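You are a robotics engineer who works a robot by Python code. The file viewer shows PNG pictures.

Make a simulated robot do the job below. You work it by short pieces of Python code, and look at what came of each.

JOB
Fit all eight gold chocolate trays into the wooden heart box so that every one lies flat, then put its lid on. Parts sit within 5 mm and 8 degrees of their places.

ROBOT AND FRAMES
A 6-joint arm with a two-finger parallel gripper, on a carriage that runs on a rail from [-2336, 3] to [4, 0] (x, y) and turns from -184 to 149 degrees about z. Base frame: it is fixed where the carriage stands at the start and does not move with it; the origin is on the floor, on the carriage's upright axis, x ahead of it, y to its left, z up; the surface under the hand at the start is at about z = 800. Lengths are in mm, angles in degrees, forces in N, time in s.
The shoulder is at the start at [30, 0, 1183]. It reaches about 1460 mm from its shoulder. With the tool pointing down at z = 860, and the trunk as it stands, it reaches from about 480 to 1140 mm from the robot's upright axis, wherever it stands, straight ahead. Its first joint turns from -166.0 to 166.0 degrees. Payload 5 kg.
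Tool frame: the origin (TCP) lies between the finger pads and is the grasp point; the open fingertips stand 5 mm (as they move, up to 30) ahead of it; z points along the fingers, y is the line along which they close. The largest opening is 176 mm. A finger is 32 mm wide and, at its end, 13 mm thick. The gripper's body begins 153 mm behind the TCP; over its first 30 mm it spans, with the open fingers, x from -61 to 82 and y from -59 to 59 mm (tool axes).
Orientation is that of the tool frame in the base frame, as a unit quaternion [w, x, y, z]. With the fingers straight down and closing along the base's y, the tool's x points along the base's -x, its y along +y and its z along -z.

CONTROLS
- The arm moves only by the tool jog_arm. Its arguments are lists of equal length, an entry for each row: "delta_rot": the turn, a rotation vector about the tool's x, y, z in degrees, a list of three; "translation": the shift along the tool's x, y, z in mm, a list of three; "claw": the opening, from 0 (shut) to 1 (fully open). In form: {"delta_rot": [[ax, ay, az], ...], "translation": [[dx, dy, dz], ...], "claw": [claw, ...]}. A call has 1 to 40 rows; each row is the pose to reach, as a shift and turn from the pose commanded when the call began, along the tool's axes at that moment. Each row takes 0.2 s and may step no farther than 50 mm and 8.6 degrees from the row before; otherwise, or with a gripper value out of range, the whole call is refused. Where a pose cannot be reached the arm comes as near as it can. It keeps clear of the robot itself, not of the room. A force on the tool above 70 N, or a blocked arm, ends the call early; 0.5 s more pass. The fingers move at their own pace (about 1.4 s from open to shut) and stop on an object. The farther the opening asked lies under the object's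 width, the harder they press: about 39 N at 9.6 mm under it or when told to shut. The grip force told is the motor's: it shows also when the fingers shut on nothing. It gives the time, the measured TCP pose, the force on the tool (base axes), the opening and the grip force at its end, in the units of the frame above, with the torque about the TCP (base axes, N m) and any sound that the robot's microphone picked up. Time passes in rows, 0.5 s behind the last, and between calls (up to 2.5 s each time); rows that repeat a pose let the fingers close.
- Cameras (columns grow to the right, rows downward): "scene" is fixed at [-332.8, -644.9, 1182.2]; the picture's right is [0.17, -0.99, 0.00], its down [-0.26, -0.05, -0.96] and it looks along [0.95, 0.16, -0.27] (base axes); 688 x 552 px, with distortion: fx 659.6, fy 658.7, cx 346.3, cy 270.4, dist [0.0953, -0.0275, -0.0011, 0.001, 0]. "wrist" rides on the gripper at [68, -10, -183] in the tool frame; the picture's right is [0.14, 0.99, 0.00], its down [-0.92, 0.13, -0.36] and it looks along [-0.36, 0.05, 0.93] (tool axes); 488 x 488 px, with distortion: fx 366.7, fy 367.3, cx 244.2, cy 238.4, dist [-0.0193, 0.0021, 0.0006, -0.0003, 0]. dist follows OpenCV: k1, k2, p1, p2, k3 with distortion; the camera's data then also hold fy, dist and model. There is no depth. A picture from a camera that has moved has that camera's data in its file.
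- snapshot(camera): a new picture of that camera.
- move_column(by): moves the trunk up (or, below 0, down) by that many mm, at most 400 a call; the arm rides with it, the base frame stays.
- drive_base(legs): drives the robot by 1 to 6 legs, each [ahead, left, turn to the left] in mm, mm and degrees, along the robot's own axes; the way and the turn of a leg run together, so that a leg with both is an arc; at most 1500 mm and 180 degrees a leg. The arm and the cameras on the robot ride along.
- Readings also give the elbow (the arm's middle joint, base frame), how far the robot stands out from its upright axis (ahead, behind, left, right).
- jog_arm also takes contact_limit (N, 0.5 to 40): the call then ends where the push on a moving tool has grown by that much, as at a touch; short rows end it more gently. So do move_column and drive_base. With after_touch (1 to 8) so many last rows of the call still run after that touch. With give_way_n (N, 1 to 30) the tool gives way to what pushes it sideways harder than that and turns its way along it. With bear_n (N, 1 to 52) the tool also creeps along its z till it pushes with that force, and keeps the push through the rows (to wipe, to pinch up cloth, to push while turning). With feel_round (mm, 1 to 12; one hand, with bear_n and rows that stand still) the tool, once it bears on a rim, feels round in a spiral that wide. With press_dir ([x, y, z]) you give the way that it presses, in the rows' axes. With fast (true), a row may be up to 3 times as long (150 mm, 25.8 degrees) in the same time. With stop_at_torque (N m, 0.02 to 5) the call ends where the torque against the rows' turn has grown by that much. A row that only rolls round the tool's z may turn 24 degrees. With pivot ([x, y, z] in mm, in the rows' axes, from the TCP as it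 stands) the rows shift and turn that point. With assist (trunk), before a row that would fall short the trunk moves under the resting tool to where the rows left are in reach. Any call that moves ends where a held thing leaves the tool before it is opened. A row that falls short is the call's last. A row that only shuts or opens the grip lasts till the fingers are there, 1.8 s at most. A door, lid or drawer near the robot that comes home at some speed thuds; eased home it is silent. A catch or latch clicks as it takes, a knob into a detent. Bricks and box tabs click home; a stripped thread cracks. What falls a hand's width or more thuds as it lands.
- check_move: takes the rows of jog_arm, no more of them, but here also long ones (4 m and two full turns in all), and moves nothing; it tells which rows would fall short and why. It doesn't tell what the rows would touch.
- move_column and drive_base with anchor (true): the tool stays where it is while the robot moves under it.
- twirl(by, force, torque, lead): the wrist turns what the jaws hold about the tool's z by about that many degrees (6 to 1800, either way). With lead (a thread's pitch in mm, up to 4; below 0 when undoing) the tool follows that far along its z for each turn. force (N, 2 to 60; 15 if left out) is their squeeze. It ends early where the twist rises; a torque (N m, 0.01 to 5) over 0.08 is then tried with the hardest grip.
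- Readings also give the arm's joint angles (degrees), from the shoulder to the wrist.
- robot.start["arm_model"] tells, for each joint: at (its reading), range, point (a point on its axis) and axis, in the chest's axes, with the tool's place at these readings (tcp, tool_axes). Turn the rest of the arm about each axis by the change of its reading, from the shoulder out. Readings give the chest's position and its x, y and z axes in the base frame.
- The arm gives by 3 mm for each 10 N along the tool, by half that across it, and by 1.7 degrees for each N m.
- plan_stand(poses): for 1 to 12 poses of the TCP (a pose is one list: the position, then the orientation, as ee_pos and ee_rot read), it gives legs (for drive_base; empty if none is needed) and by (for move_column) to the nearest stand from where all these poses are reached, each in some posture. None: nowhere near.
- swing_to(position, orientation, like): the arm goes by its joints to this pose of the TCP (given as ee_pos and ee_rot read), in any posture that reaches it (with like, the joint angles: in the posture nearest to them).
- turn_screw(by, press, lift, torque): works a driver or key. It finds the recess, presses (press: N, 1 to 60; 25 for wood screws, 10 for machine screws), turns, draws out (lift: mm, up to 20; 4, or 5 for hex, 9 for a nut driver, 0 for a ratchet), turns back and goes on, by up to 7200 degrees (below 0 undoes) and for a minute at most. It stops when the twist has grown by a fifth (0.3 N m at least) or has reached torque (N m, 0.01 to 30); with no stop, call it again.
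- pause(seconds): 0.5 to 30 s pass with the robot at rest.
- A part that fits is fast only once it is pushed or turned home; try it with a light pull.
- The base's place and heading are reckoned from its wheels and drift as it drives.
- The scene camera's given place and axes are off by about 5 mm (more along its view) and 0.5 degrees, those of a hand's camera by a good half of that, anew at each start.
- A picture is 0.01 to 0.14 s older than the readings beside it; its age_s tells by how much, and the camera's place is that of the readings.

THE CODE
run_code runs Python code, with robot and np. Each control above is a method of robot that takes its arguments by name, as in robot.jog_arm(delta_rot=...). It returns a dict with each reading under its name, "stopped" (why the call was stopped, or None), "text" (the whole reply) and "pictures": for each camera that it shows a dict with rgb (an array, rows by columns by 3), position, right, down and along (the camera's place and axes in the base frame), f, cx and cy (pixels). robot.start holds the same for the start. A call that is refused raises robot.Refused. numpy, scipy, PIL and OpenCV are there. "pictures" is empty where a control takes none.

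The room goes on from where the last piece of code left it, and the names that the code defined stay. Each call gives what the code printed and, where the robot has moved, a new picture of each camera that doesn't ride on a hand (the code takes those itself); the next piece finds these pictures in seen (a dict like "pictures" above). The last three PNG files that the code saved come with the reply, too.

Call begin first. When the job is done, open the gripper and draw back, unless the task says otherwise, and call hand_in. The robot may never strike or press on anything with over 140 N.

Request:
begin()

```text
The code runs in /workdir/runs/start0.
t: 0.0
ee_pos: [232.8, -623.4, 1068.6]
ee_rot: [0.0, 0.0, 1.0, 0.0]
contact_force: [0.2, 0.1, -0.2]
moment: [-0.02, 0.04, 0.05]
opening: 176.0
finger_force: 0.0
joint angles: [72.0, 26.5, 0.0, 115.4, 0.0, 38.1, -72.0]
elbow: [132.0, -315.8, 1742.4]
trunk travel left (down, up): [-150.0, 200.0]
robot x, y, heading: [3.4, -1.4, -0.0]
stands out: [293.0, 2566.0, 349.0, 744.0]
chest position: [-1.3, 0.1, 1183.5]
chest axes: [[1.0, 0.0, 0.0], [0.0, 1.0, 0.0], [0.0, 0.0, 1.0]]
at 0 s; pictures: scene
```

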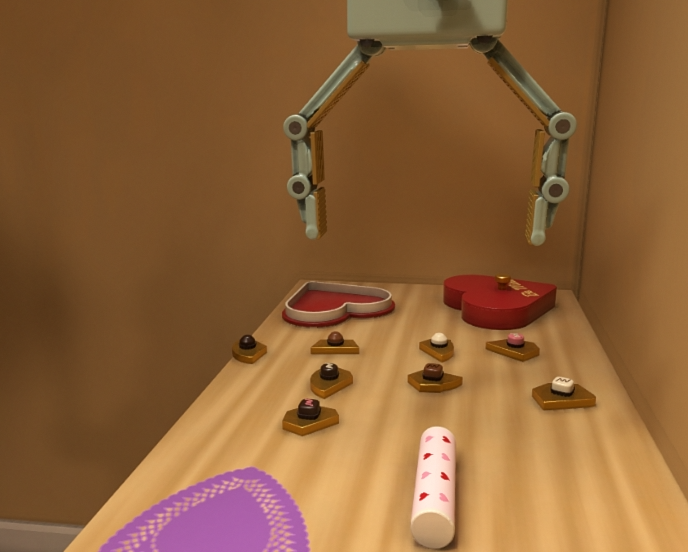

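```python
import numpy as np, cv2, os
from PIL import Image
print({k:v for k,v in robot.start.items() if k not in ('pictures','text')})
r=robot.snapshot(camera='wrist')
print(r['text'])
p=r['pictures']['wrist']
print({k:v for k,v in p.items() if k!='rgb'})
Image.fromarray(p['rgb']).resize((976,976),Image.LANCZOS).save('w0.png')
s=robot.start['pictures']['scene']
print({k:v for k,v in s.items() if k!='rgb'})
Image.fromarray(s['rgb'][250:460,210:620]).resize((410*3,210*3),Image.LANCZOS).save('s0.png')
```

```text
{'stopped': None, 't': 0.0, 'ee_pos': [232.8, -623.4, 1068.6], 'ee_rot': [0.0, 0.0, 1.0, 0.0], 'contact_force': [0.2, 0.1, -0.2], 'moment': [-0.02, 0.04, 0.05], 'opening': 176.0, 'finger_force': 0.0, 'joint angles': [72.0, 26.5, 0.0, 115.4, 0.0, 38.1, -72.0], 'elbow': [132.0, -315.8, 1742.4], 'trunk travel left (down, up)': [-150.0, 200.0], 'robot x, y, heading': [3.4, -1.4, -0.0], 'stands out': [293.0, 2566.0, 349.0, 744.0], 'chest position': [-1.3, 0.1, 1183.5], 'chest axes': [[1.0, 0.0, 0.0], [0.0, 1.0, 0.0], [0.0, 0.0, 1.0]], 'arm_model': {'at': [72.01, 26.5, 0.0, 115.43, -0.01, 38.07, -72.0], 'range': [[-164.0, 164.0], [-84.0, 118.0], [0.0, 0.0], [2.0, 147.0], [-164.0, 164.0], [-115.0, 115.0], [-172.0, 172.0]], 'point': [[30.0, 0.0, -178.0], [30.0, 0.0, 0.0], [56.9, -82.7, 174.4], [131.9, -314.0, 561.3], [171.5, -435.9, 470.5], [232.5, -623.6, 218.7], [232.4, -623.6, 148.7]], 'axis': [[0.0, 0.0, -1.0], [0.9511, 0.3088, 0.0], [0.0, 0.0, 0.0], [0.9511, 0.3088, 0.0], [0.1904, -0.5865, -0.7872], [0.9511, 0.3089, -0.0001], [-0.0001, 0.0, -1.0]], 'slides': [False, False, False, False, False, False, False], 'tcp': [232.4, -623.6, -114.3], 'tool_axes': [[-1.0, 0.0, 0.0001], [0.0, 1.0, 0.0], [-0.0001, 0.0, -1.0]]}}
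taken
{'position': array([ 165. , -633.7, 1251. ]), 'right': array([-1.374e-01,  9.905e-01, -3.000e-04]), 'down': array([0.9227, 0.1281, 0.3636]), 'along': array([ 0.3602,  0.0496, -0.9316]), 'f': 366.7, 'cx': 244.2, 'cy': 238.4, 'fy': 367.3, 'dist': array([-0.0193,  0.0021,  0.0006, -0.0003,  0.    ]), 'model': 'radial', 'age_s': 0.072}
{'position': array([-332.8, -644.9, 1182.2]), 'right': array([ 0.1708, -0.9853,  0.    ]), 'down': array([-0.2642, -0.0458, -0.9634]), 'along': array([ 0.9492,  0.1645, -0.2681]), 'f': 659.6, 'cx': 346.3, 'cy': 270.4, 'fy': 658.7, 'dist': array([ 0.0953, -0.0275, -0.0011,  0.001 ,  0.    ]), 'model': 'radial', 'age_s': 0.069}
at 0 s; pictures: w0.png, s0.png
```

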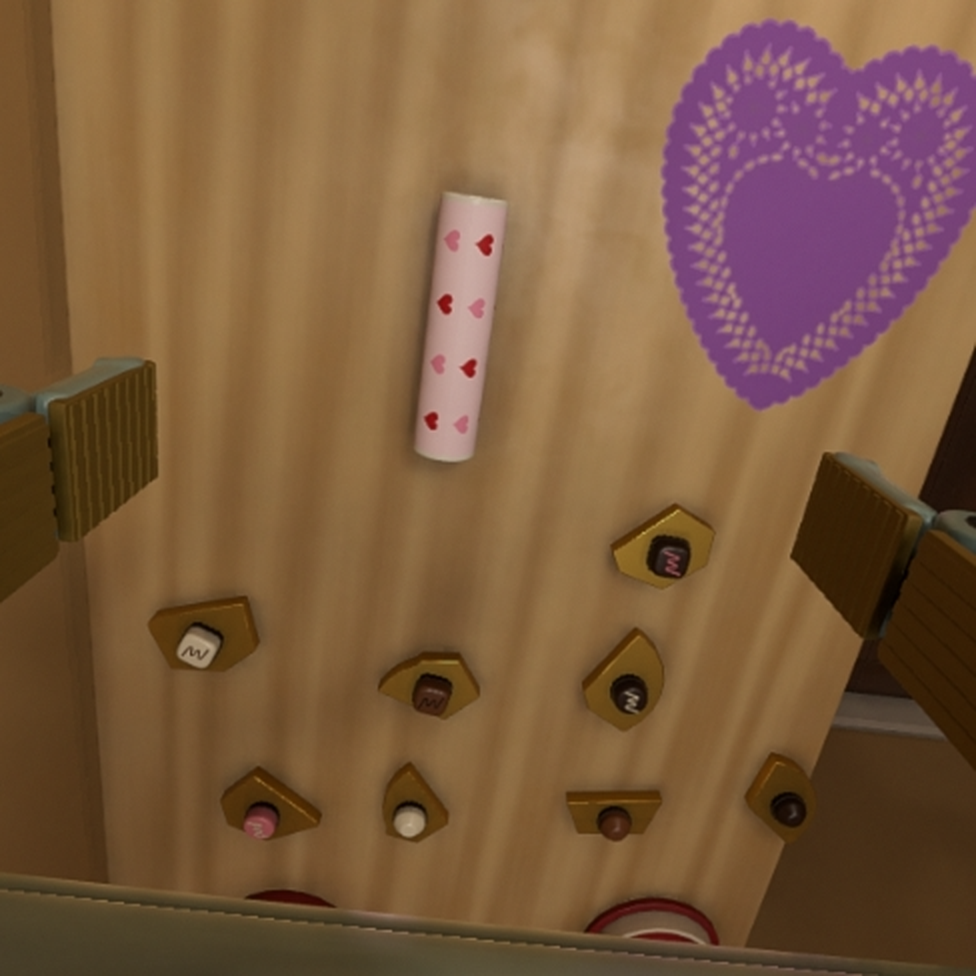

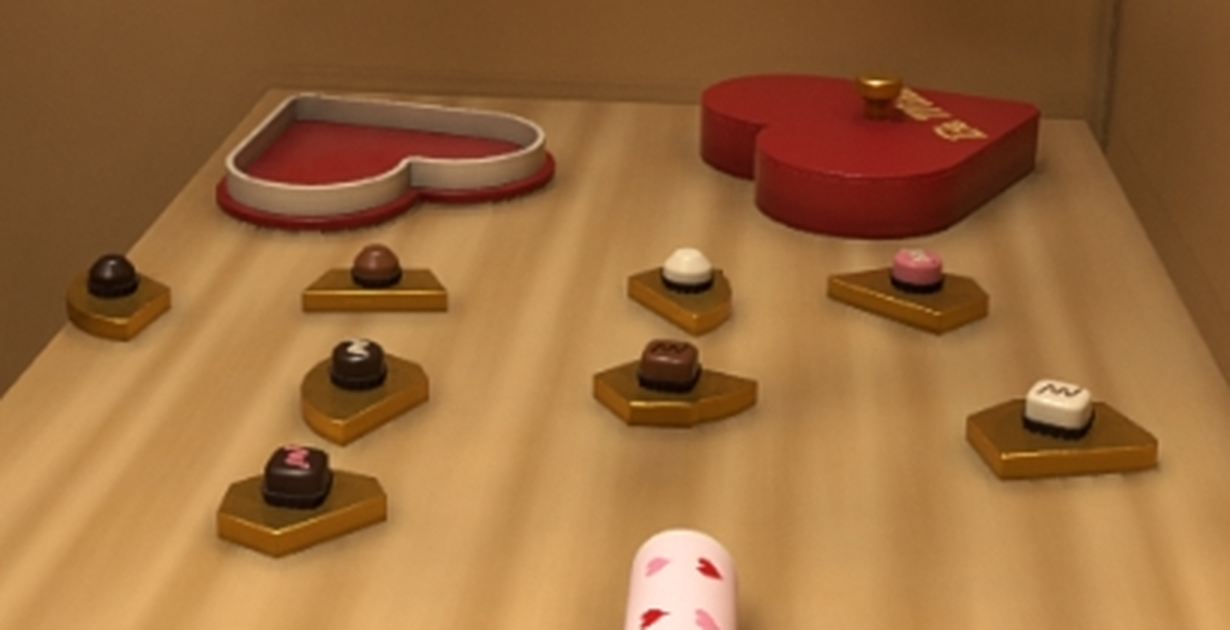

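```python
from scipy.spatial.transform import Rotation as Rot
import pickle, time
def q2R(q): return Rot.from_quat([q[1],q[2],q[3],q[0]]).as_matrix()
def R2q(R):
    x,y,z,w=Rot.from_matrix(R).as_quat(); return [w,x,y,z]
def K(p): return np.array([[p['f'],0,p['cx']],[0,p['fy'],p['cy']],[0,0,1.]])
def Rc(p):
    R=np.array([p['right'],p['down'],p['along']],float).T
    U,S,Vt=np.linalg.svd(R); return U@Vt
def rays(p,uv):
    uv=np.array(uv,float).reshape(-1,1,2)
    n=cv2.undistortPoints(uv,K(p),np.array(p['dist'],float)).reshape(-1,2)
    return np.c_[n,np.ones(len(n))]@Rc(p).T
def onz(p,uv,z):
    d=rays(p,uv); o=np.array(p['position'],float)
    return o+d*((z-o[2])/d[:,2])[:,None]
def proj(p,X):
    X=np.array(X,float).reshape(-1,3)
    Xc=(X-np.array(p['position']))@Rc(p)
    uv,_=cv2.projectPoints(Xc,np.zeros(3),np.zeros(3),K(p),np.array(p['dist'],float))
    return uv.reshape(-1,2)
w0=p; s0=s
def tri(obs):
    A=np.zeros((3,3));b=np.zeros(3)
    for p,uv in obs:
        d=rays(p,[uv])[0];d/=np.linalg.norm(d);M=np.eye(3)-np.outer(d,d);A+=M;b+=M@np.array(p['position'])
    X=np.linalg.solve(A,b)
    return X,[proj(p,X)[0]-uv for p,uv in obs]
ws=[(672,560),(631,697),(432,698),(198,650),(260,824),(409,821),(615,825),(789,810)]
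ss=[(309,404),(329,366),(433,367),(563,380),(516,336),(439,336),(335,335),(247,339)]
for a,b in zip(ws,ss):
    X,e=tri([(w0,np.array(a)/2-.25),(s0,np.array(b))]); print(X.round(1),np.round(e,1).tolist())
print(onz(s0,[(336,303),(503,300),(503,280),(300,281),(575,291),(130,478)],815).round())
```

```text
[ 377.6 -477.6  810.7] [[1.4, 0.3], [1.4, 0.5]]
[ 492.  -480.5  810.5] [[2.0, 0.4], [2.0, 0.6]]
[ 510.4 -623.3  812.7] [[3.0, 0.2], [3.3, 0.1]]
[ 485.4 -788.1  820.8] [[3.9, -0.3], [4.1, -1.0]]
[ 645.4 -742.9  815.9] [[3.6, -0.4], [3.7, -0.7]]
[ 630.8 -627.7  812.2] [[3.2, 0.2], [3.4, 0.1]]
[ 620.2 -465.   806. ] [[2.1, 0.6], [2.0, 0.6]]
[ 589.6 -329.6  802.5] [[1.0, 0.4], [0.9, 0.5]]
[[ 753. -438.  815.]
 [ 821. -728.  815.]
 [ 950. -734.  815.]
 [ 875. -343.  815.]
 [ 899. -860.  815.]
 [ 193. -342.  815.]]
at 0 s; pictures: none, as the robot has not moved
```

```python
R0=np.diag([-1.,1,-1])
def Rz(a): return Rot.from_euler('z',a,degrees=True).as_matrix()
def TR(yaw,tilt=0,roll=0): return Rz(yaw)@R0@Rot.from_euler('y',tilt,degrees=True).as_matrix()@Rot.from_euler('x',roll,degrees=True).as_matrix()
class St: pass
S=St(); S.p=np.array(robot.start['ee_pos'],float); S.R=q2R(robot.start['ee_rot']); S.claw=1.0; S.last=robot.start
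def rows_to(wps,step=40,astep=7.5):
    dr=[];tr=[];cl=[]
    p0,Ra,c0=S.p,S.R,S.claw
    for (p1,R1,c1,*rest) in wps:
        p1=np.array(p1,float)
        st=rest[0] if rest else step
        rv=Rot.from_matrix(Ra.T@R1).as_rotvec()
        n=max(1,int(np.ceil(max(np.linalg.norm(p1-p0)/st,np.degrees(np.linalg.norm(rv))/astep)-1e-9)))
        for i in range(1,n+1):
            f=i/n
            p=p0+(p1-p0)*f; R=Ra@Rot.from_rotvec(rv*f).as_matrix()
            dr.append(np.degrees(Rot.from_matrix(S.R.T@R).as_rotvec()).tolist()); tr.append((S.R.T@(p-S.p)).tolist()); cl.append(float(c1))
        p0,Ra,c0=p1,R1,c1
    return dr,tr,cl
def brief(r):
    R=q2R(r['ee_rot'])
    yaw=np.degrees(np.arctan2(-R[0,1],R[1,1]))
    return f"t={r['t']} pos={r['ee_pos']} yaw={yaw:.2f} zax={R[:,2].round(4).tolist()} F={r['contact_force']} M={r['moment']} open={r['opening']} gf={r['finger_force']} stop={r['stopped']}"
def go(p=None,R=None,claw=None,step=40,astep=7.5,hold=0,verbose=True,**kw):
    p=S.p if p is None else np.array(p,float); R=S.R if R is None else R; claw=S.claw if claw is None else claw
    # split long moves
    rv=Rot.from_matrix(S.R.T@R).as_rotvec()
    n=max(np.linalg.norm(p-S.p)/step,np.degrees(np.linalg.norm(rv))/astep)
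    if n+hold>38 or np.degrees(np.linalg.norm(rv))>170:
        r=go((p+S.p)/2,S.R@Rot.from_rotvec(rv/2).as_matrix(),claw,step,astep,0,False,**kw)
        if r['stopped']: print(brief(r)); return r
        return go(p,R,claw,step,astep,hold,verbose,**kw)
    dr,tr,cl=rows_to([(p,R,claw)]*(1+hold),step,astep)
    r=robot.jog_arm(delta_rot=dr,translation=tr,claw=cl,**kw)
    S.last=r; S.claw=claw
    if r['stopped'] or kw.get('bear_n') or kw.get('give_way_n'):
        S.p=np.array(r['ee_pos'],float); S.R=q2R(r['ee_rot'])
    else: S.p=p; S.R=R
    if verbose: print(brief(r))
    return r
def chk(p,R):
    rv=np.degrees(Rot.from_matrix(S.R.T@R).as_rotvec()).tolist()
    r=robot.check_move(delta_rot=[rv],translation=[(S.R.T@(np.array(p)-S.p)).tolist()],claw=[S.claw])
    return r['text']
shots=[]
def snap(tag='',cam='wrist'):
    r=robot.snapshot(camera=cam); p=dict(r['pictures'][cam]); p['tag']=tag
    p['ee_pos']=np.array(S.last['ee_pos'],float); p['ee_R']=q2R(S.last['ee_rot']); p['cmd_p']=S.p.copy(); p['cmd_R']=S.R.copy(); p['cam']=cam; p['opening']=S.last['opening']
    shots.append(p); return p
def save(img,name,sc=2):
    Image.fromarray(img).resize((int(img.shape[1]*sc),int(img.shape[0]*sc)),Image.LANCZOS).save(name)
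for t in (21,-21):
    print(t,(TR(0,t)@np.array([-0.36,0.05,0.93])).round(2),(TR(0,t)@np.array([68,-10,-183])).round())
print(chk([760,-440,950],TR(0,21)))
print(chk([820,-730,950],TR(0,0)))
print(chk([820,-730,880],TR(0,0)))
print(chk([760,-730,950],TR(0,21)))
```

```text
21 [ 0.    0.05 -1.  ] [  2. -10. 195.]
-21 [ 0.67  0.05 -0.74] [-129.  -10.  146.]
every row is in reach
every row is in reach
every row is in reach
every row is in reach
at 0 s; pictures: scene
```

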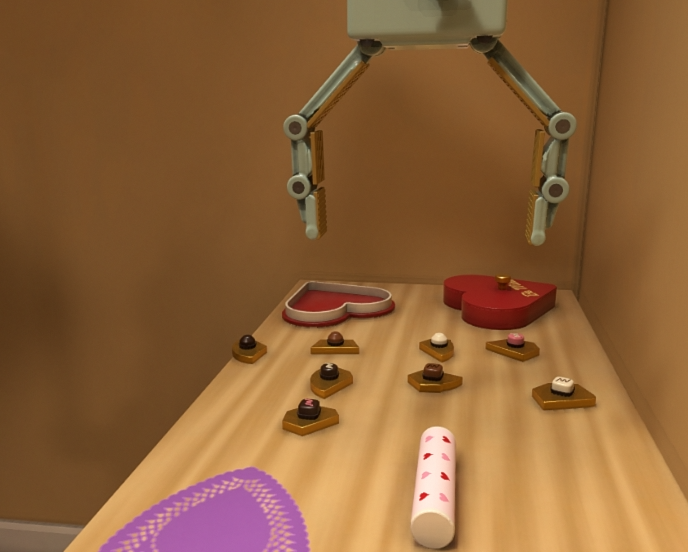

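```python
go([520,-560,1020],TR(0,15),hold=1); a=snap('ov1'); save(a['rgb'],'a.png')
go([680,-560,1020],TR(0,0),hold=1); a=snap('ov2'); save(a['rgb'],'b.png')
print(a['position'],a['ee_pos']+a['ee_R']@np.array([68,-10,-183]))
print(S.last['text'])
```

```text
t=2.2 pos=[521.1, -559.0, 1020.3] yaw=0.24 zax=[-0.2656, -0.0025, -0.9641] F=[-0.2, 1.5, -0.5] M=[0.01, 0.02, -0.01] open=176.0 gf=0.2 stop=None
t=3.7 pos=[680.3, -557.1, 1018.9] yaw=0.12 zax=[-0.004, -0.004, -1.0] F=[-0.3, 0.2, -0.2] M=[-0.02, 0.02, 0.01] open=176.0 gf=0.1 stop=None
[ 613.6 -565.5 1201.2] [ 613.05202123 -566.50262938 1202.20930122]
t: 3.7
ee_pos: [680.3, -557.1, 1018.9]
ee_rot: [-0.002, -0.001, 1.0, -0.002]
contact_force: [-0.3, 0.2, -0.2]
moment: [-0.02, 0.02, 0.01]
opening: 176.0
finger_force: 0.1
joint angles: [40.4, 42.8, 0.0, 88.6, -0.4, 48.6, -40.3]
elbow: [391.9, -307.0, 1629.0]
joints allow a turn about the tool's z of: [210.0, -130.0]
trunk travel left (down, up): [-150.0, 200.0]
robot x, y, heading: [3.3, -1.4, -0.0]
stands out: [754.0, 2566.0, 349.0, 677.0]
chest position: [-1.4, 0.2, 1183.5]
chest axes: [[1.0, 0.0, 0.0], [0.0, 1.0, -0.0001], [0.0, 0.0001, 1.0]]
at 4 s; pictures: scene, a.png, b.png
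```

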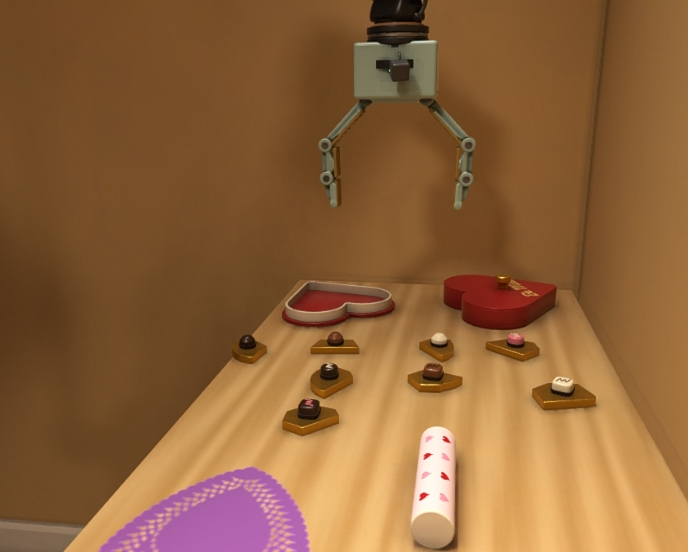

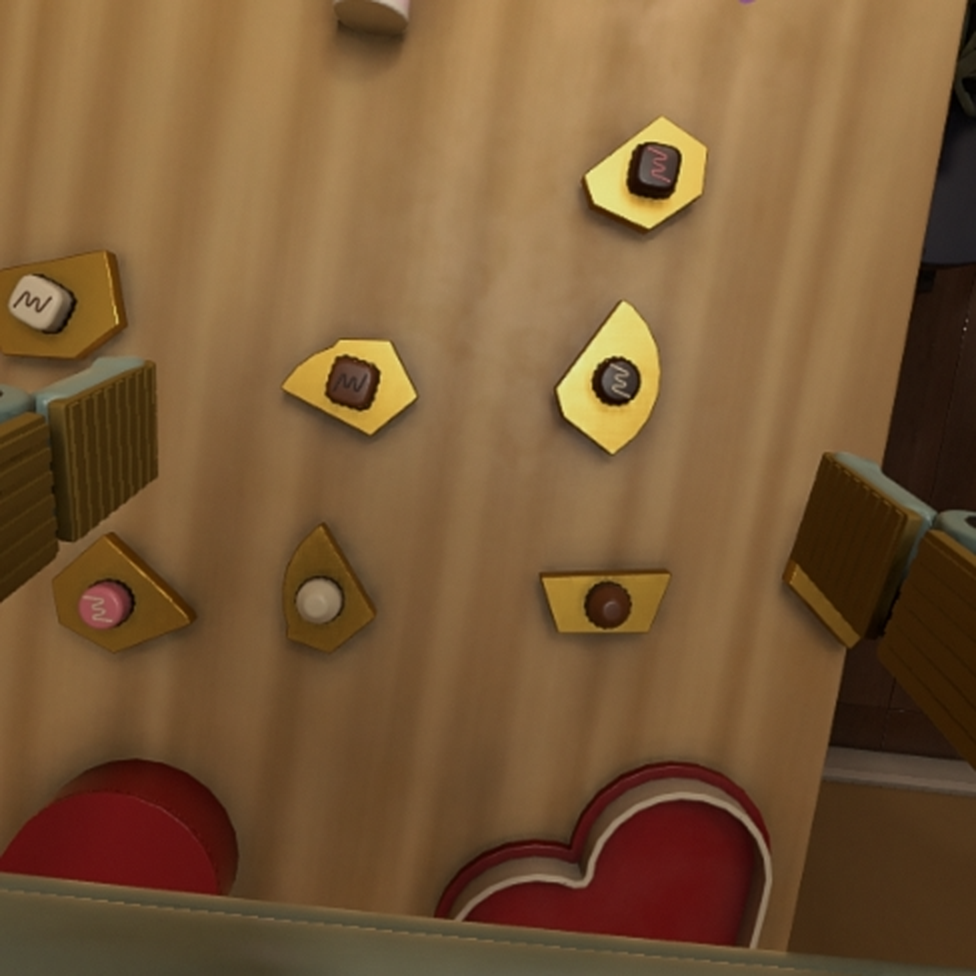

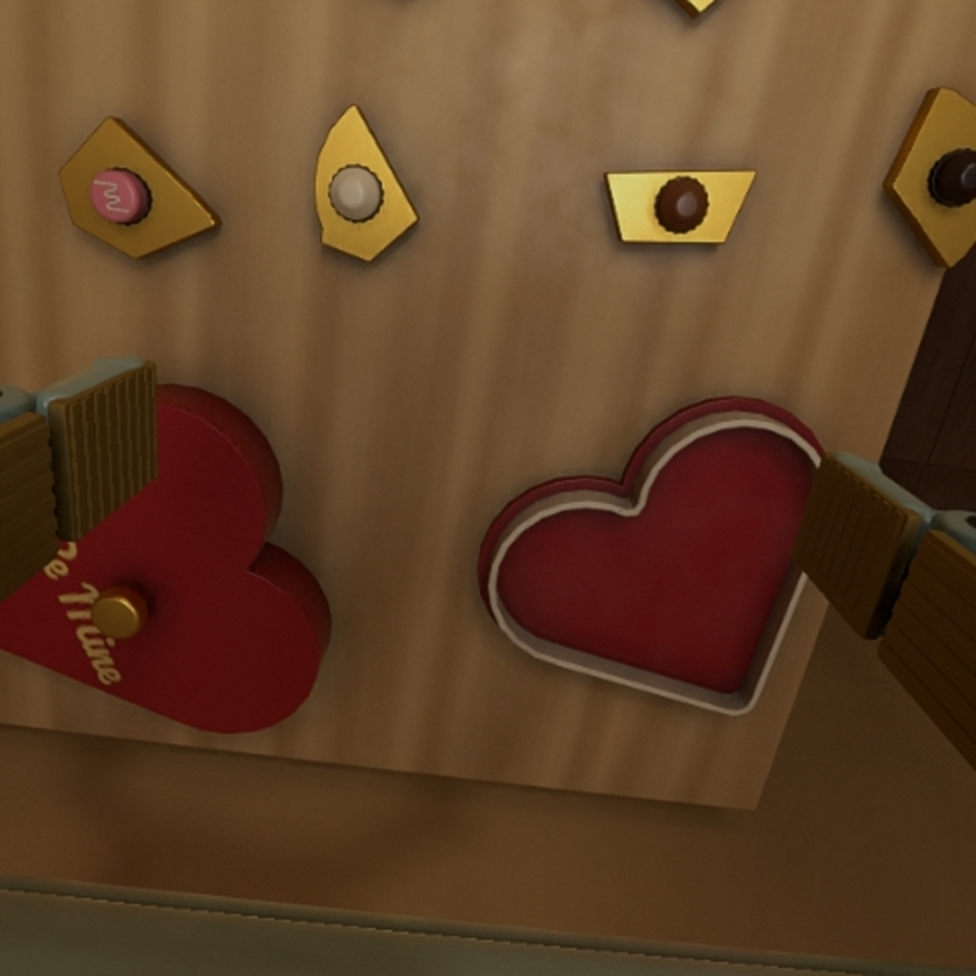

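```python
ov1,ov2=shots[0],shots[1]
h=lambda *uv:np.array(uv,float).reshape(-1,2)/2-.25
print('right edge',onz(w0,h(55,60,70,330,95,700,106,870),800).round())
print('left edge',onz(ov2,h(940,285,757,808),800).round(), onz(ov1,h(965,20,890,440,790,950),800).round())
print('far edge',onz(ov2,h(5,725,757,808),800).round())
# tray corners in both views
for A,B in [((541,574),(606,173)),((670,572),(755,171)),((649,632),(724,242)),((559,632),(623,240)),((323,523),(354,105)),((374,615),(417,218)),((191,622),(215,224)),((581,886),(637,513))]:
    X,e=tri([(ov1,h(*A)[0]),(ov2,h(*B)[0])]); print(X.round(1),np.round(e,1).tolist())
print(onz(s0,[(575,291),(688,545),(300,281),(65,551)],800).round())
# room corner (vertical line)
for uv in [(606,5),(580,280)]:
    d=rays(s0,[uv])[0]; print(d/d[0])
```

```text
right edge [[ 130. -878.  800.]
 [ 278. -879.  800.]
 [ 558. -879.  800.]
 [ 736. -881.  800.]]
left edge [[ 624. -322.  800.]
 [ 990. -320.  800.]] [[ 258. -318.  800.]
 [ 493. -317.  800.]
 [ 817. -317.  800.]]
far edge [[ 994. -847.  800.]
 [ 990. -320.  800.]]
[ 595.6 -510.2  807.8] [[-0.5, -0.1], [0.6, 0.1]]
[ 584.3 -438.1  811.9] [[-0.6, -0.1], [0.8, 0.1]]
[ 619.  -446.1  816.4] [[-0.8, -0.2], [0.9, 0.1]]
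[ 625.4 -496.7  816.1] [[-0.6, -0.1], [0.7, 0.1]]
[ 582.6 -636.4  806.9] [[-1.0, -0.0], [1.2, 0.1]]
[ 629.8 -600.8  812.1] [[-0.4, -0.0], [0.4, 0.0]]
[ 646.8 -701.5  811.9] [[-0.5, 0.0], [0.5, 0.0]]
[ 761.8 -465.5  837.8] [[0.5, 0.2], [-0.6, -0.1]]
[[ 949. -869.  800.]
 [ 207. -847.  800.]
 [ 924. -331.  800.]
 [ 107. -327.  800.]]
[ 1.         -0.17414874  0.09771516]
[ 1.         -0.18006806 -0.28067432]
at 4 s; pictures: none, as the robot has not moved
```

```python
TP={0:(378,-478),1:(492,-480),2:(510,-625),3:(485,-788),4:(640,-745),5:(622,-630),6:(607,-472),7:(585,-335)}
seq=[(6,0),(7,0),(1,0),(0,0),(2,0),(5,0),(5,-90),(4,-90),(3,-90),(2,-90),(0,-90),(1,-90),(7,-90),(6,-90)]
go([610,-472,960],TR(0),verbose=False)
for k,yaw in seq:
    R=TR(yaw); pos=np.array([*TP[k],885.])+R@np.array([25,0,0])
    r=go(pos,R,hold=2,verbose=False)
    if r['stopped']: print(brief(r)); break
    a=snap(f'T{k}_{yaw}'); print(a['tag'],(a['ee_pos']-pos).round(1),np.degrees(Rot.from_matrix(R.T@a['ee_R']).as_rotvec()).round(2),(R.T@(a['position']-a['ee_pos'])).round(1))
def sheet(ps,name,cols=3,sc=1):
    ims=[p['rgb'] if isinstance(p,dict) else p for p in ps]
    while len(ims)%cols: ims.append(np.zeros_like(ims[0]))
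    save(np.vstack([np.hstack(ims[i:i+cols]) for i in range(0,len(ims),cols)]),name,sc)
sheet(shots[2:8],'a.png'); sheet(shots[8:16],'b.png')
```

```text
T6_0 [-0.9 -0.6  1.1] [ 0.23  0.   -0.11] [  67.4  -10.  -181.4]
T7_0 [-0.3 -2.1  3.6] [0.34 0.   0.  ] [  66.3   -8.2 -180.9]
T1_0 [-0.2 -1.2  0.4] [-0.11 -0.23  0.  ] [  67.1  -10.2 -182.2]
T0_0 [-2.4 -1.6 -0.3] [ 0.23 -0.11  0.  ] [  67.7   -9.1 -182.2]
T2_0 [-1.7  1.2 -0.7] [-0.11  0.23 -0.11] [  64.6  -11.6 -183.6]
T5_0 [-0.7 -2.2 -0.3] [ 0.23  0.11 -0.11] [  65.2   -9.3 -183.7]
T5_-90 [-1.5 -0.6  1.5] [ 0.16 -0.16 -0.08] [  68.8   -6.7 -181.3]
T4_-90 [0.6 1.6 3.5] [ 0.16  0.   -0.24] [  67.5   -8.9 -182.6]
T3_-90 [-0.2  0.7  3.1] [-0.08  0.08 -0.32] [  67.8   -9.1 -182.5]
T2_-90 [-1.6  0.   2.6] [ 0.16 -0.49 -0.16] [  69.3   -8.5 -180.5]
T0_-90 [-0.3 -1.5  1.1] [ 0.24 -0.08 -0.16] [  68.4   -8.8 -182.1]
T1_-90 [-0.5 -0.9 -1.6] [ 0.89 -0.08 -0.32] [  68.4   -5.3 -181.6]
T7_-90 [ 0.4 -0.1  1. ] [ 0.08 -0.08  0.  ] [  69.3   -8.8 -180.6]
T6_-90 [-0.2  2.6 -1.6] [ 0.08  0.41 -0.16] [  66.1   -8.8 -183.1]
at 26 s; pictures: scene, a.png, b.png
```

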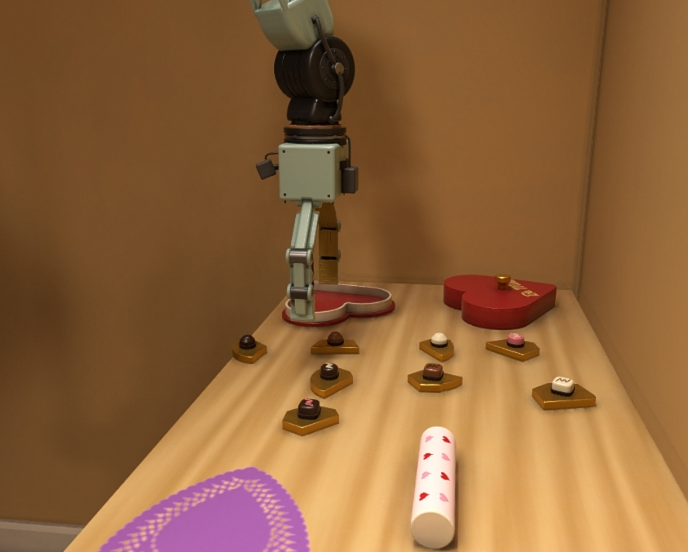

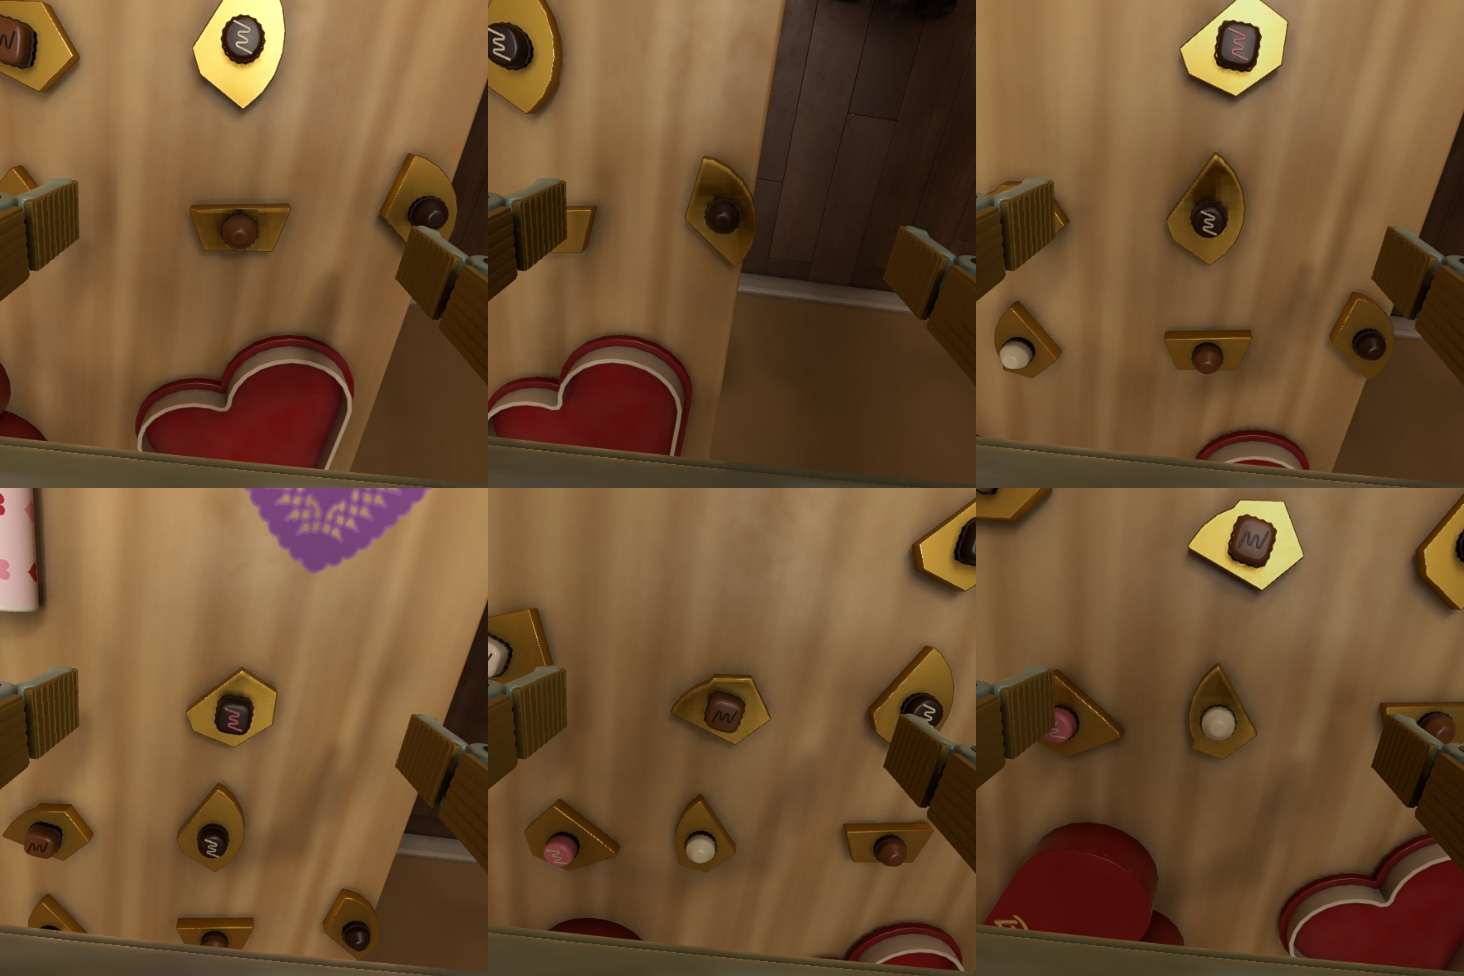

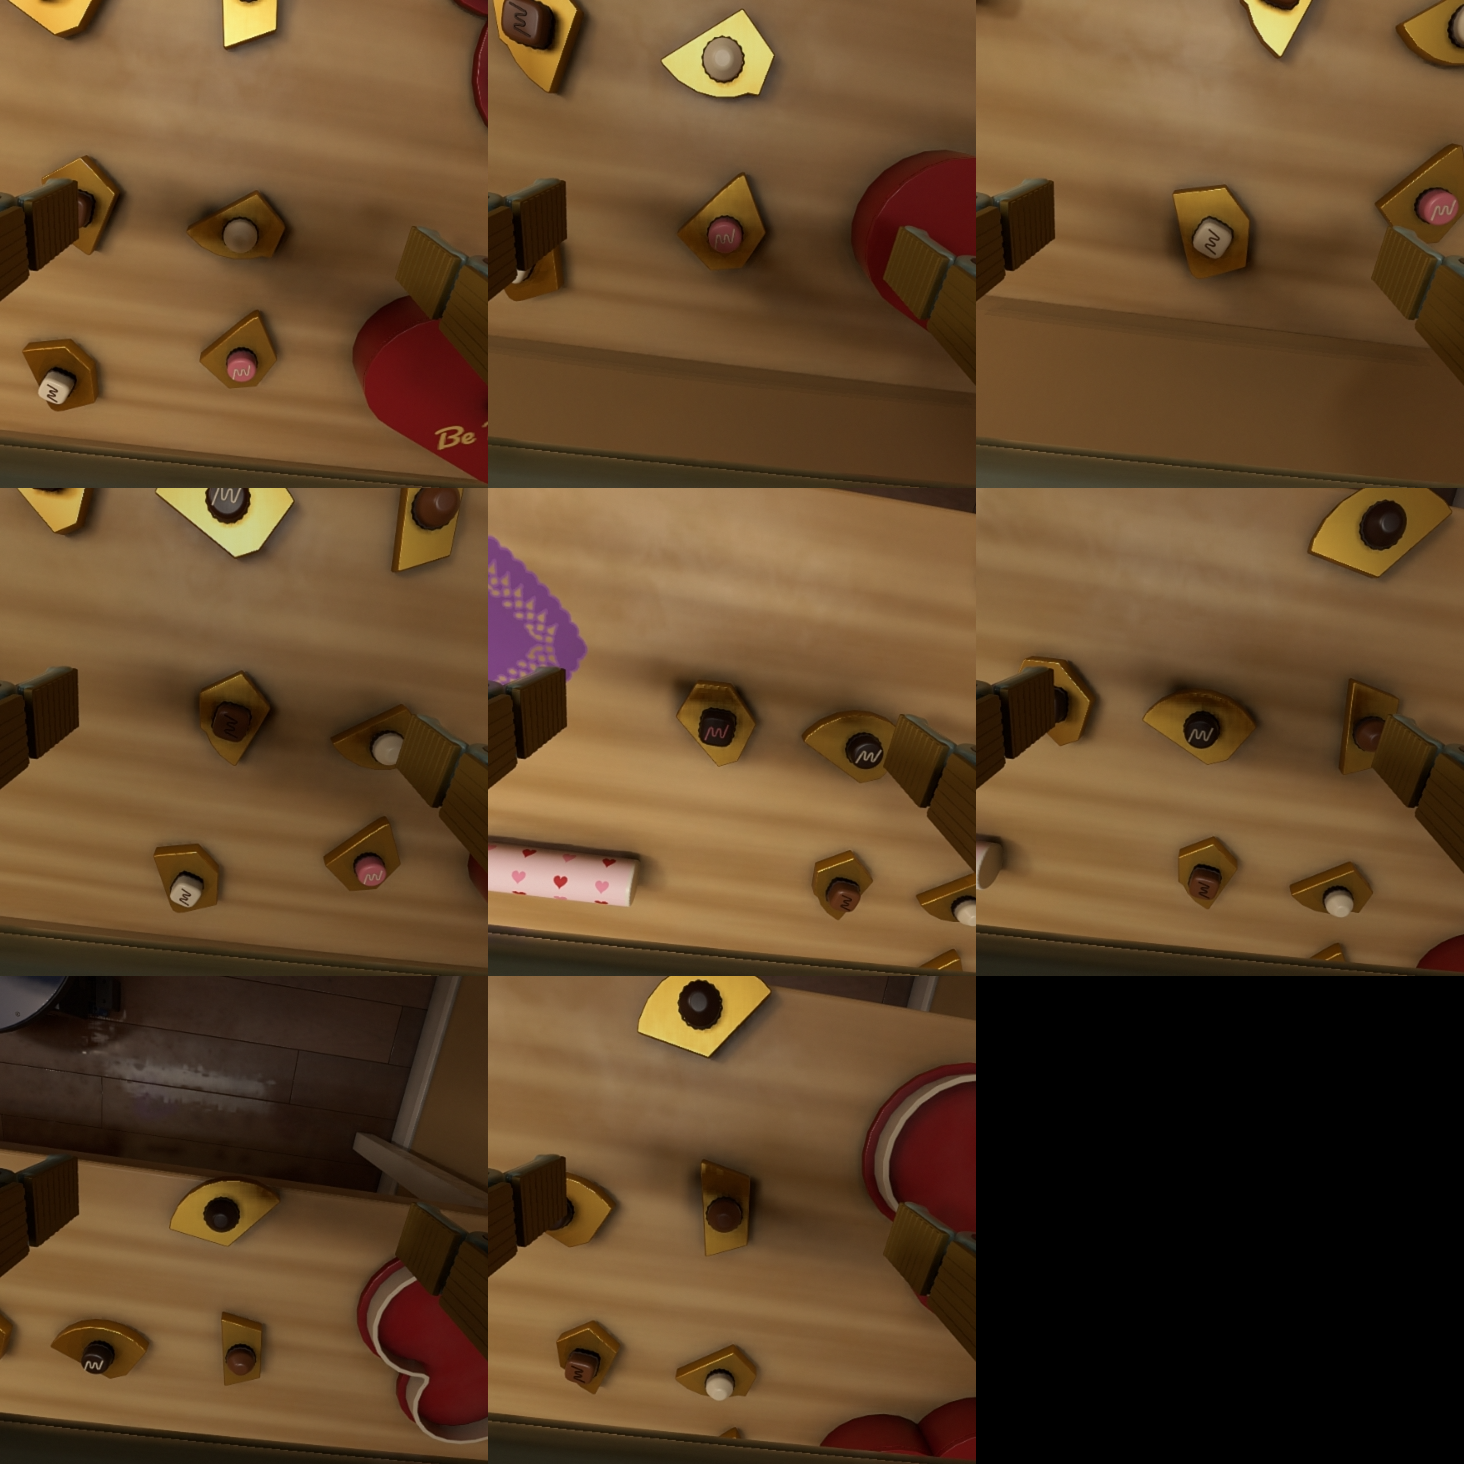

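```python
CAM=np.array([68,-10,-183.])
def view(xy,yaw,z=880,tilt=0,tag='',hold=3):
    R=TR(yaw,tilt); c=R@CAM
    pos=np.array([xy[0]-c[0],xy[1]-c[1],z])
    r=go(pos,R,hold=hold,verbose=False)
    if r['stopped']: print(brief(r)); raise RuntimeError('stopped')
    return snap(tag)
n0=len(shots)
for k,yaw in [(6,-90),(7,-90),(1,-90),(0,-90),(2,-90),(5,-90)]:
    view(TP[k],yaw,z=880,tag=f'N{k}_{yaw}')
go(S.p+[0,0,30],verbose=False)
# near the wall: tool stays on the side away from the wall
go([560,-640,910],TR(0),verbose=False)
go([560,-640,910],TR(90),verbose=False)
for k,yaw in [(4,90),(3,90),(2,90),(5,90),(6,90),(7,90),(1,90),(0,90)]:
    view(TP[k],yaw,z=890 if k in(4,5) else 880,tag=f'N{k}_{yaw}')
print(S.last['text'])
sheet([s['rgb'][:244,:] for s in shots[n0:]],'a.png',cols=3)
```

```text
t: 53.4
ee_pos: [367.0, -409.4, 880.5]
ee_rot: [0.0, 0.708, -0.706, 0.0]
contact_force: [0.0, -0.2, 0.5]
mean force: [-1.46, 0.03, -0.32]
moment: [-0.06, -0.02, 0.03]
opening: 176.0
finger_force: 0.0
joint angles: [50.5, 37.0, 0.0, 135.9, 0.2, 7.1, -140.8]
elbow: [302.9, -329.4, 1674.1]
joints allow a turn about the tool's z of: [310.0, -30.0]
trunk travel left (down, up): [-150.0, 200.0]
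robot x, y, heading: [3.4, -1.4, -0.0]
stands out: [487.0, 2566.0, 349.0, 499.0]
chest position: [-1.3, 0.2, 1183.5]
chest axes: [[1.0, 0.0001, 0.0], [-0.0001, 1.0, -0.0001], [0.0, 0.0001, 1.0]]
at 53 s; pictures: scene, a.png
```

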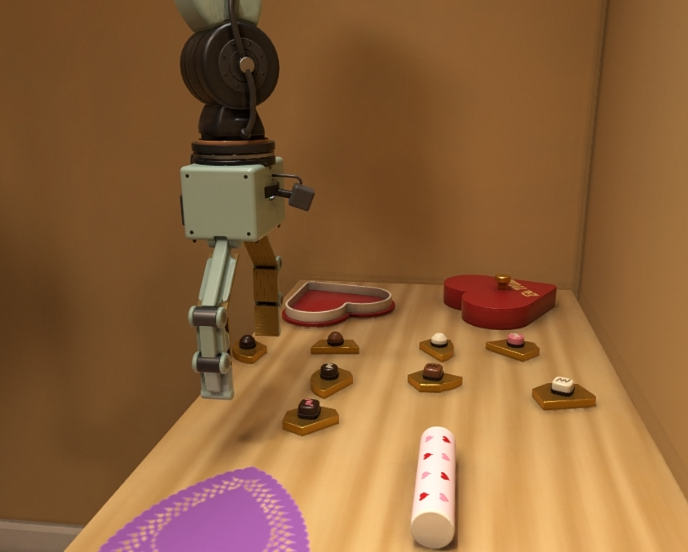

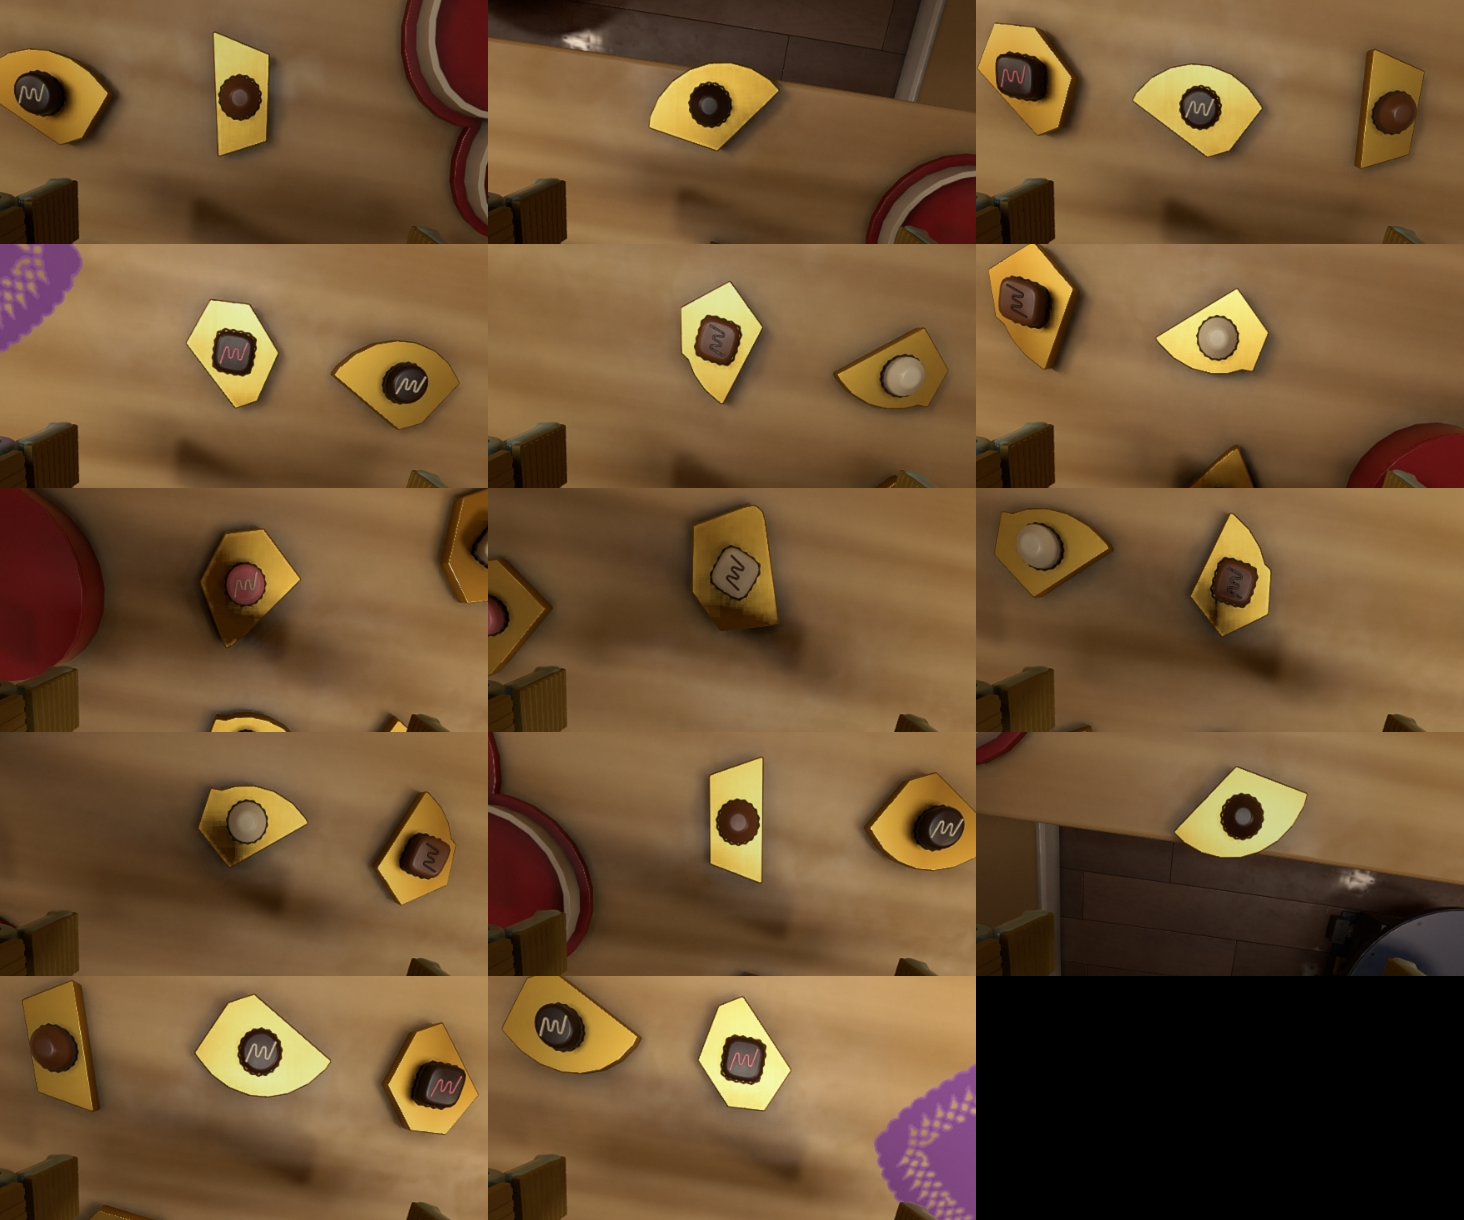

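```python
n0=len(shots)
go([450,-520,920],TR(20),claw=0.5,verbose=False)
r=go([500,-640,920],TR(0),hold=2); print(r['stands out'])
view((485,-770),0,z=895,tag='N3_0'); print(S.last['stands out'])
view((485,-745),-45,z=895,tag='N3_-45'); print(S.last['stands out'])
go(S.p+[0,0,30],verbose=False)
view((640,-730),-45,z=915,tag='N4_-45'); print(S.last['stands out'])
view((640,-745),0,z=915,tag='N4_0'); print(S.last['stands out'])
go([740,-560,960],TR(0),verbose=False)
go(claw=1.0,hold=3,verbose=False)
view((770,-430),0,z=900,tag='B_0a'); print(S.last['stands out'])
view((720,-430),0,z=885,tag='B_0b')
view((810,-400),-90,z=890,tag='B_-90a'); print(S.last['stands out'])
view((810,-350),-90,z=885,tag='B_-90b')
view((860,-400),-150,z=890,tag='B_-150'); print(S.last['stands out'])
sheet(shots[n0:],'a.png',cols=3)
```

```text
t=57.2 pos=[500.3, -642.5, 919.9] yaw=-0.11 zax=[0.0, 0.002, -1.0] F=[0.3, 0.5, -0.2] M=[-0.05, -0.01, -0.03] open=88.1 gf=0.0 stop=None
[570.0, 2566.0, 349.0, 716.0]
[620.0, 2566.0, 349.0, 838.0]
[610.0, 2566.0, 349.0, 858.0]
[767.0, 2566.0, 349.0, 840.0]
[778.0, 2566.0, 349.0, 809.0]
[906.0, 2566.0, 349.0, 540.0]
[940.0, 2566.0, 349.0, 537.0]
[882.0, 2566.0, 349.0, 552.0]
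at 78 s; pictures: scene, a.png
```

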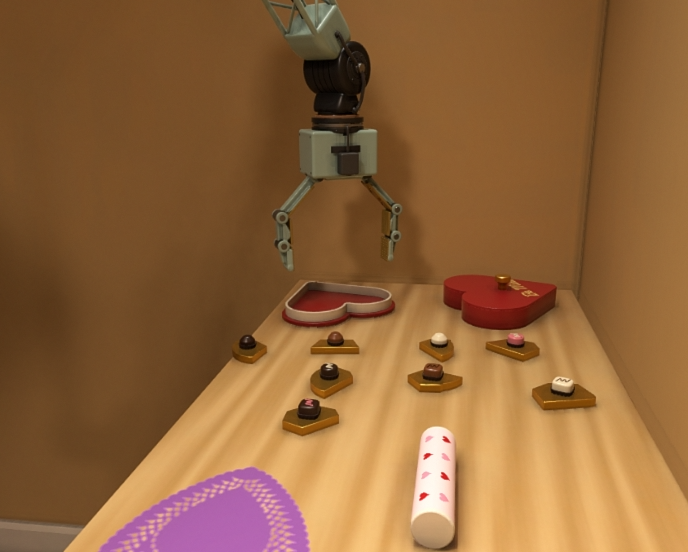

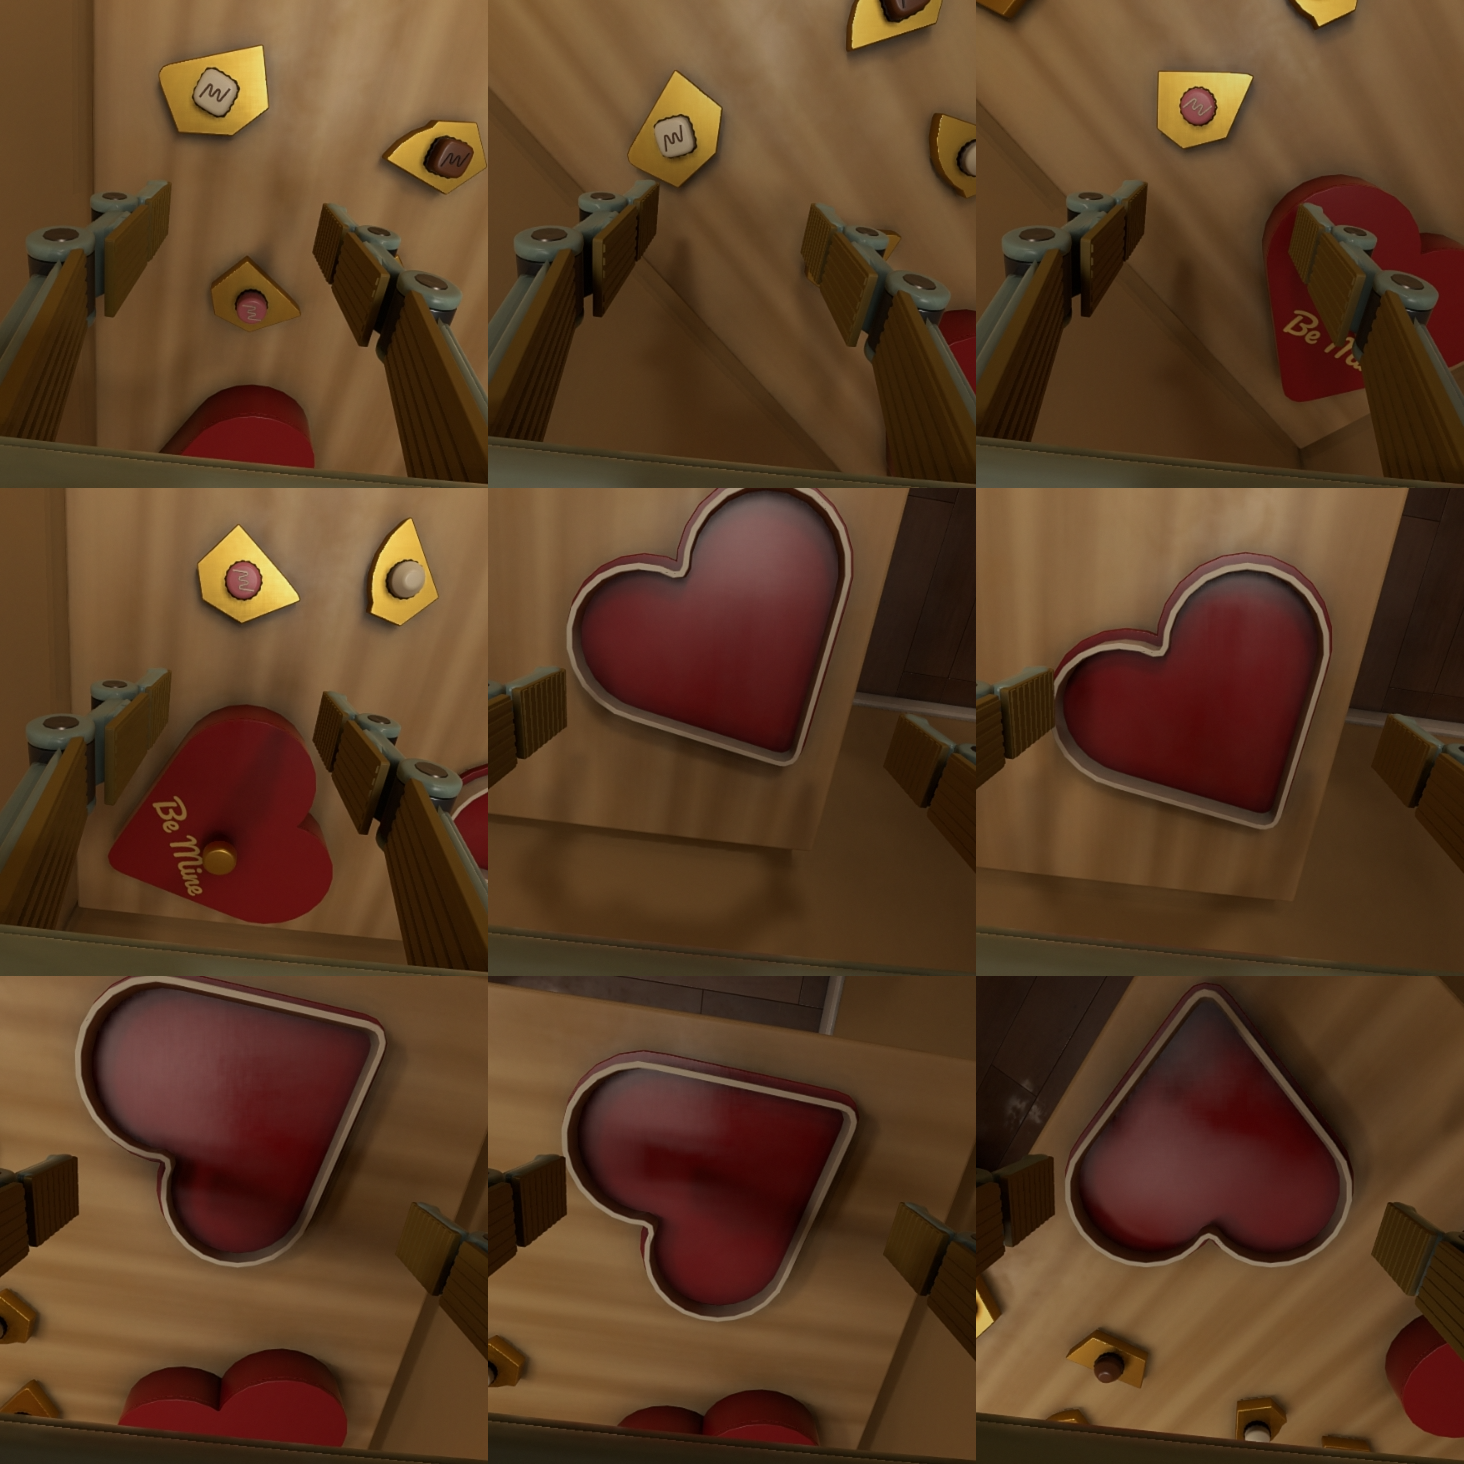

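```python
from scipy import ndimage as ndi
SH={s['tag']:s for s in shots}
def ortho(p,c,half,z,res=0.25,interp=cv2.INTER_CUBIC):
    n=int(round(2*half/res)); g=(np.arange(n)+.5)*res-half
    X,Y=np.meshgrid(c[0]+g,c[1]-g)
    uv=fproj(p,np.c_[X.ravel(),Y.ravel(),np.full(X.size,z)]).astype(np.float32)
    return cv2.remap(p['rgb'],uv[:,0].reshape(n,n),uv[:,1].reshape(n,n),interp)
def fproj(p,X,R=None,o=None):
    R=Rc(p) if R is None else R; o=np.array(p['position']) if o is None else o
    Xc=(np.asarray(X,float).reshape(-1,3)-o)@R
    x=Xc[:,0]/Xc[:,2];y=Xc[:,1]/Xc[:,2];r2=x*x+y*y
    k1,k2,p1,p2,k3=p['dist']
    d=1+k1*r2+k2*r2*r2
    return np.c_[p['f']*(x*d+2*p1*x*y+p2*(r2+2*x*x))+p['cx'],p['fy']*(y*d+p1*(r2+2*y*y)+2*p2*x*y)+p['cy']]
best={0:'N0_-90',1:'N1_-90',2:'N2_-90',3:'N3_0',4:'N4_0',5:'N5_-90',6:'N6_-90',7:'N7_90'}
ims=[ortho(SH[best[k]],TP[k],60,812,0.25) for k in range(8)]
sheet(ims,'a.png',cols=4)
sheet([ortho(SH[t],(810,-440),130,828,0.5) for t in ['B_0b','B_-90b','B_-150']],'b.png')
pickle.dump(shots,open('shots.pkl','wb'))
```

```text
at 78 s; pictures: a.png, b.png
```

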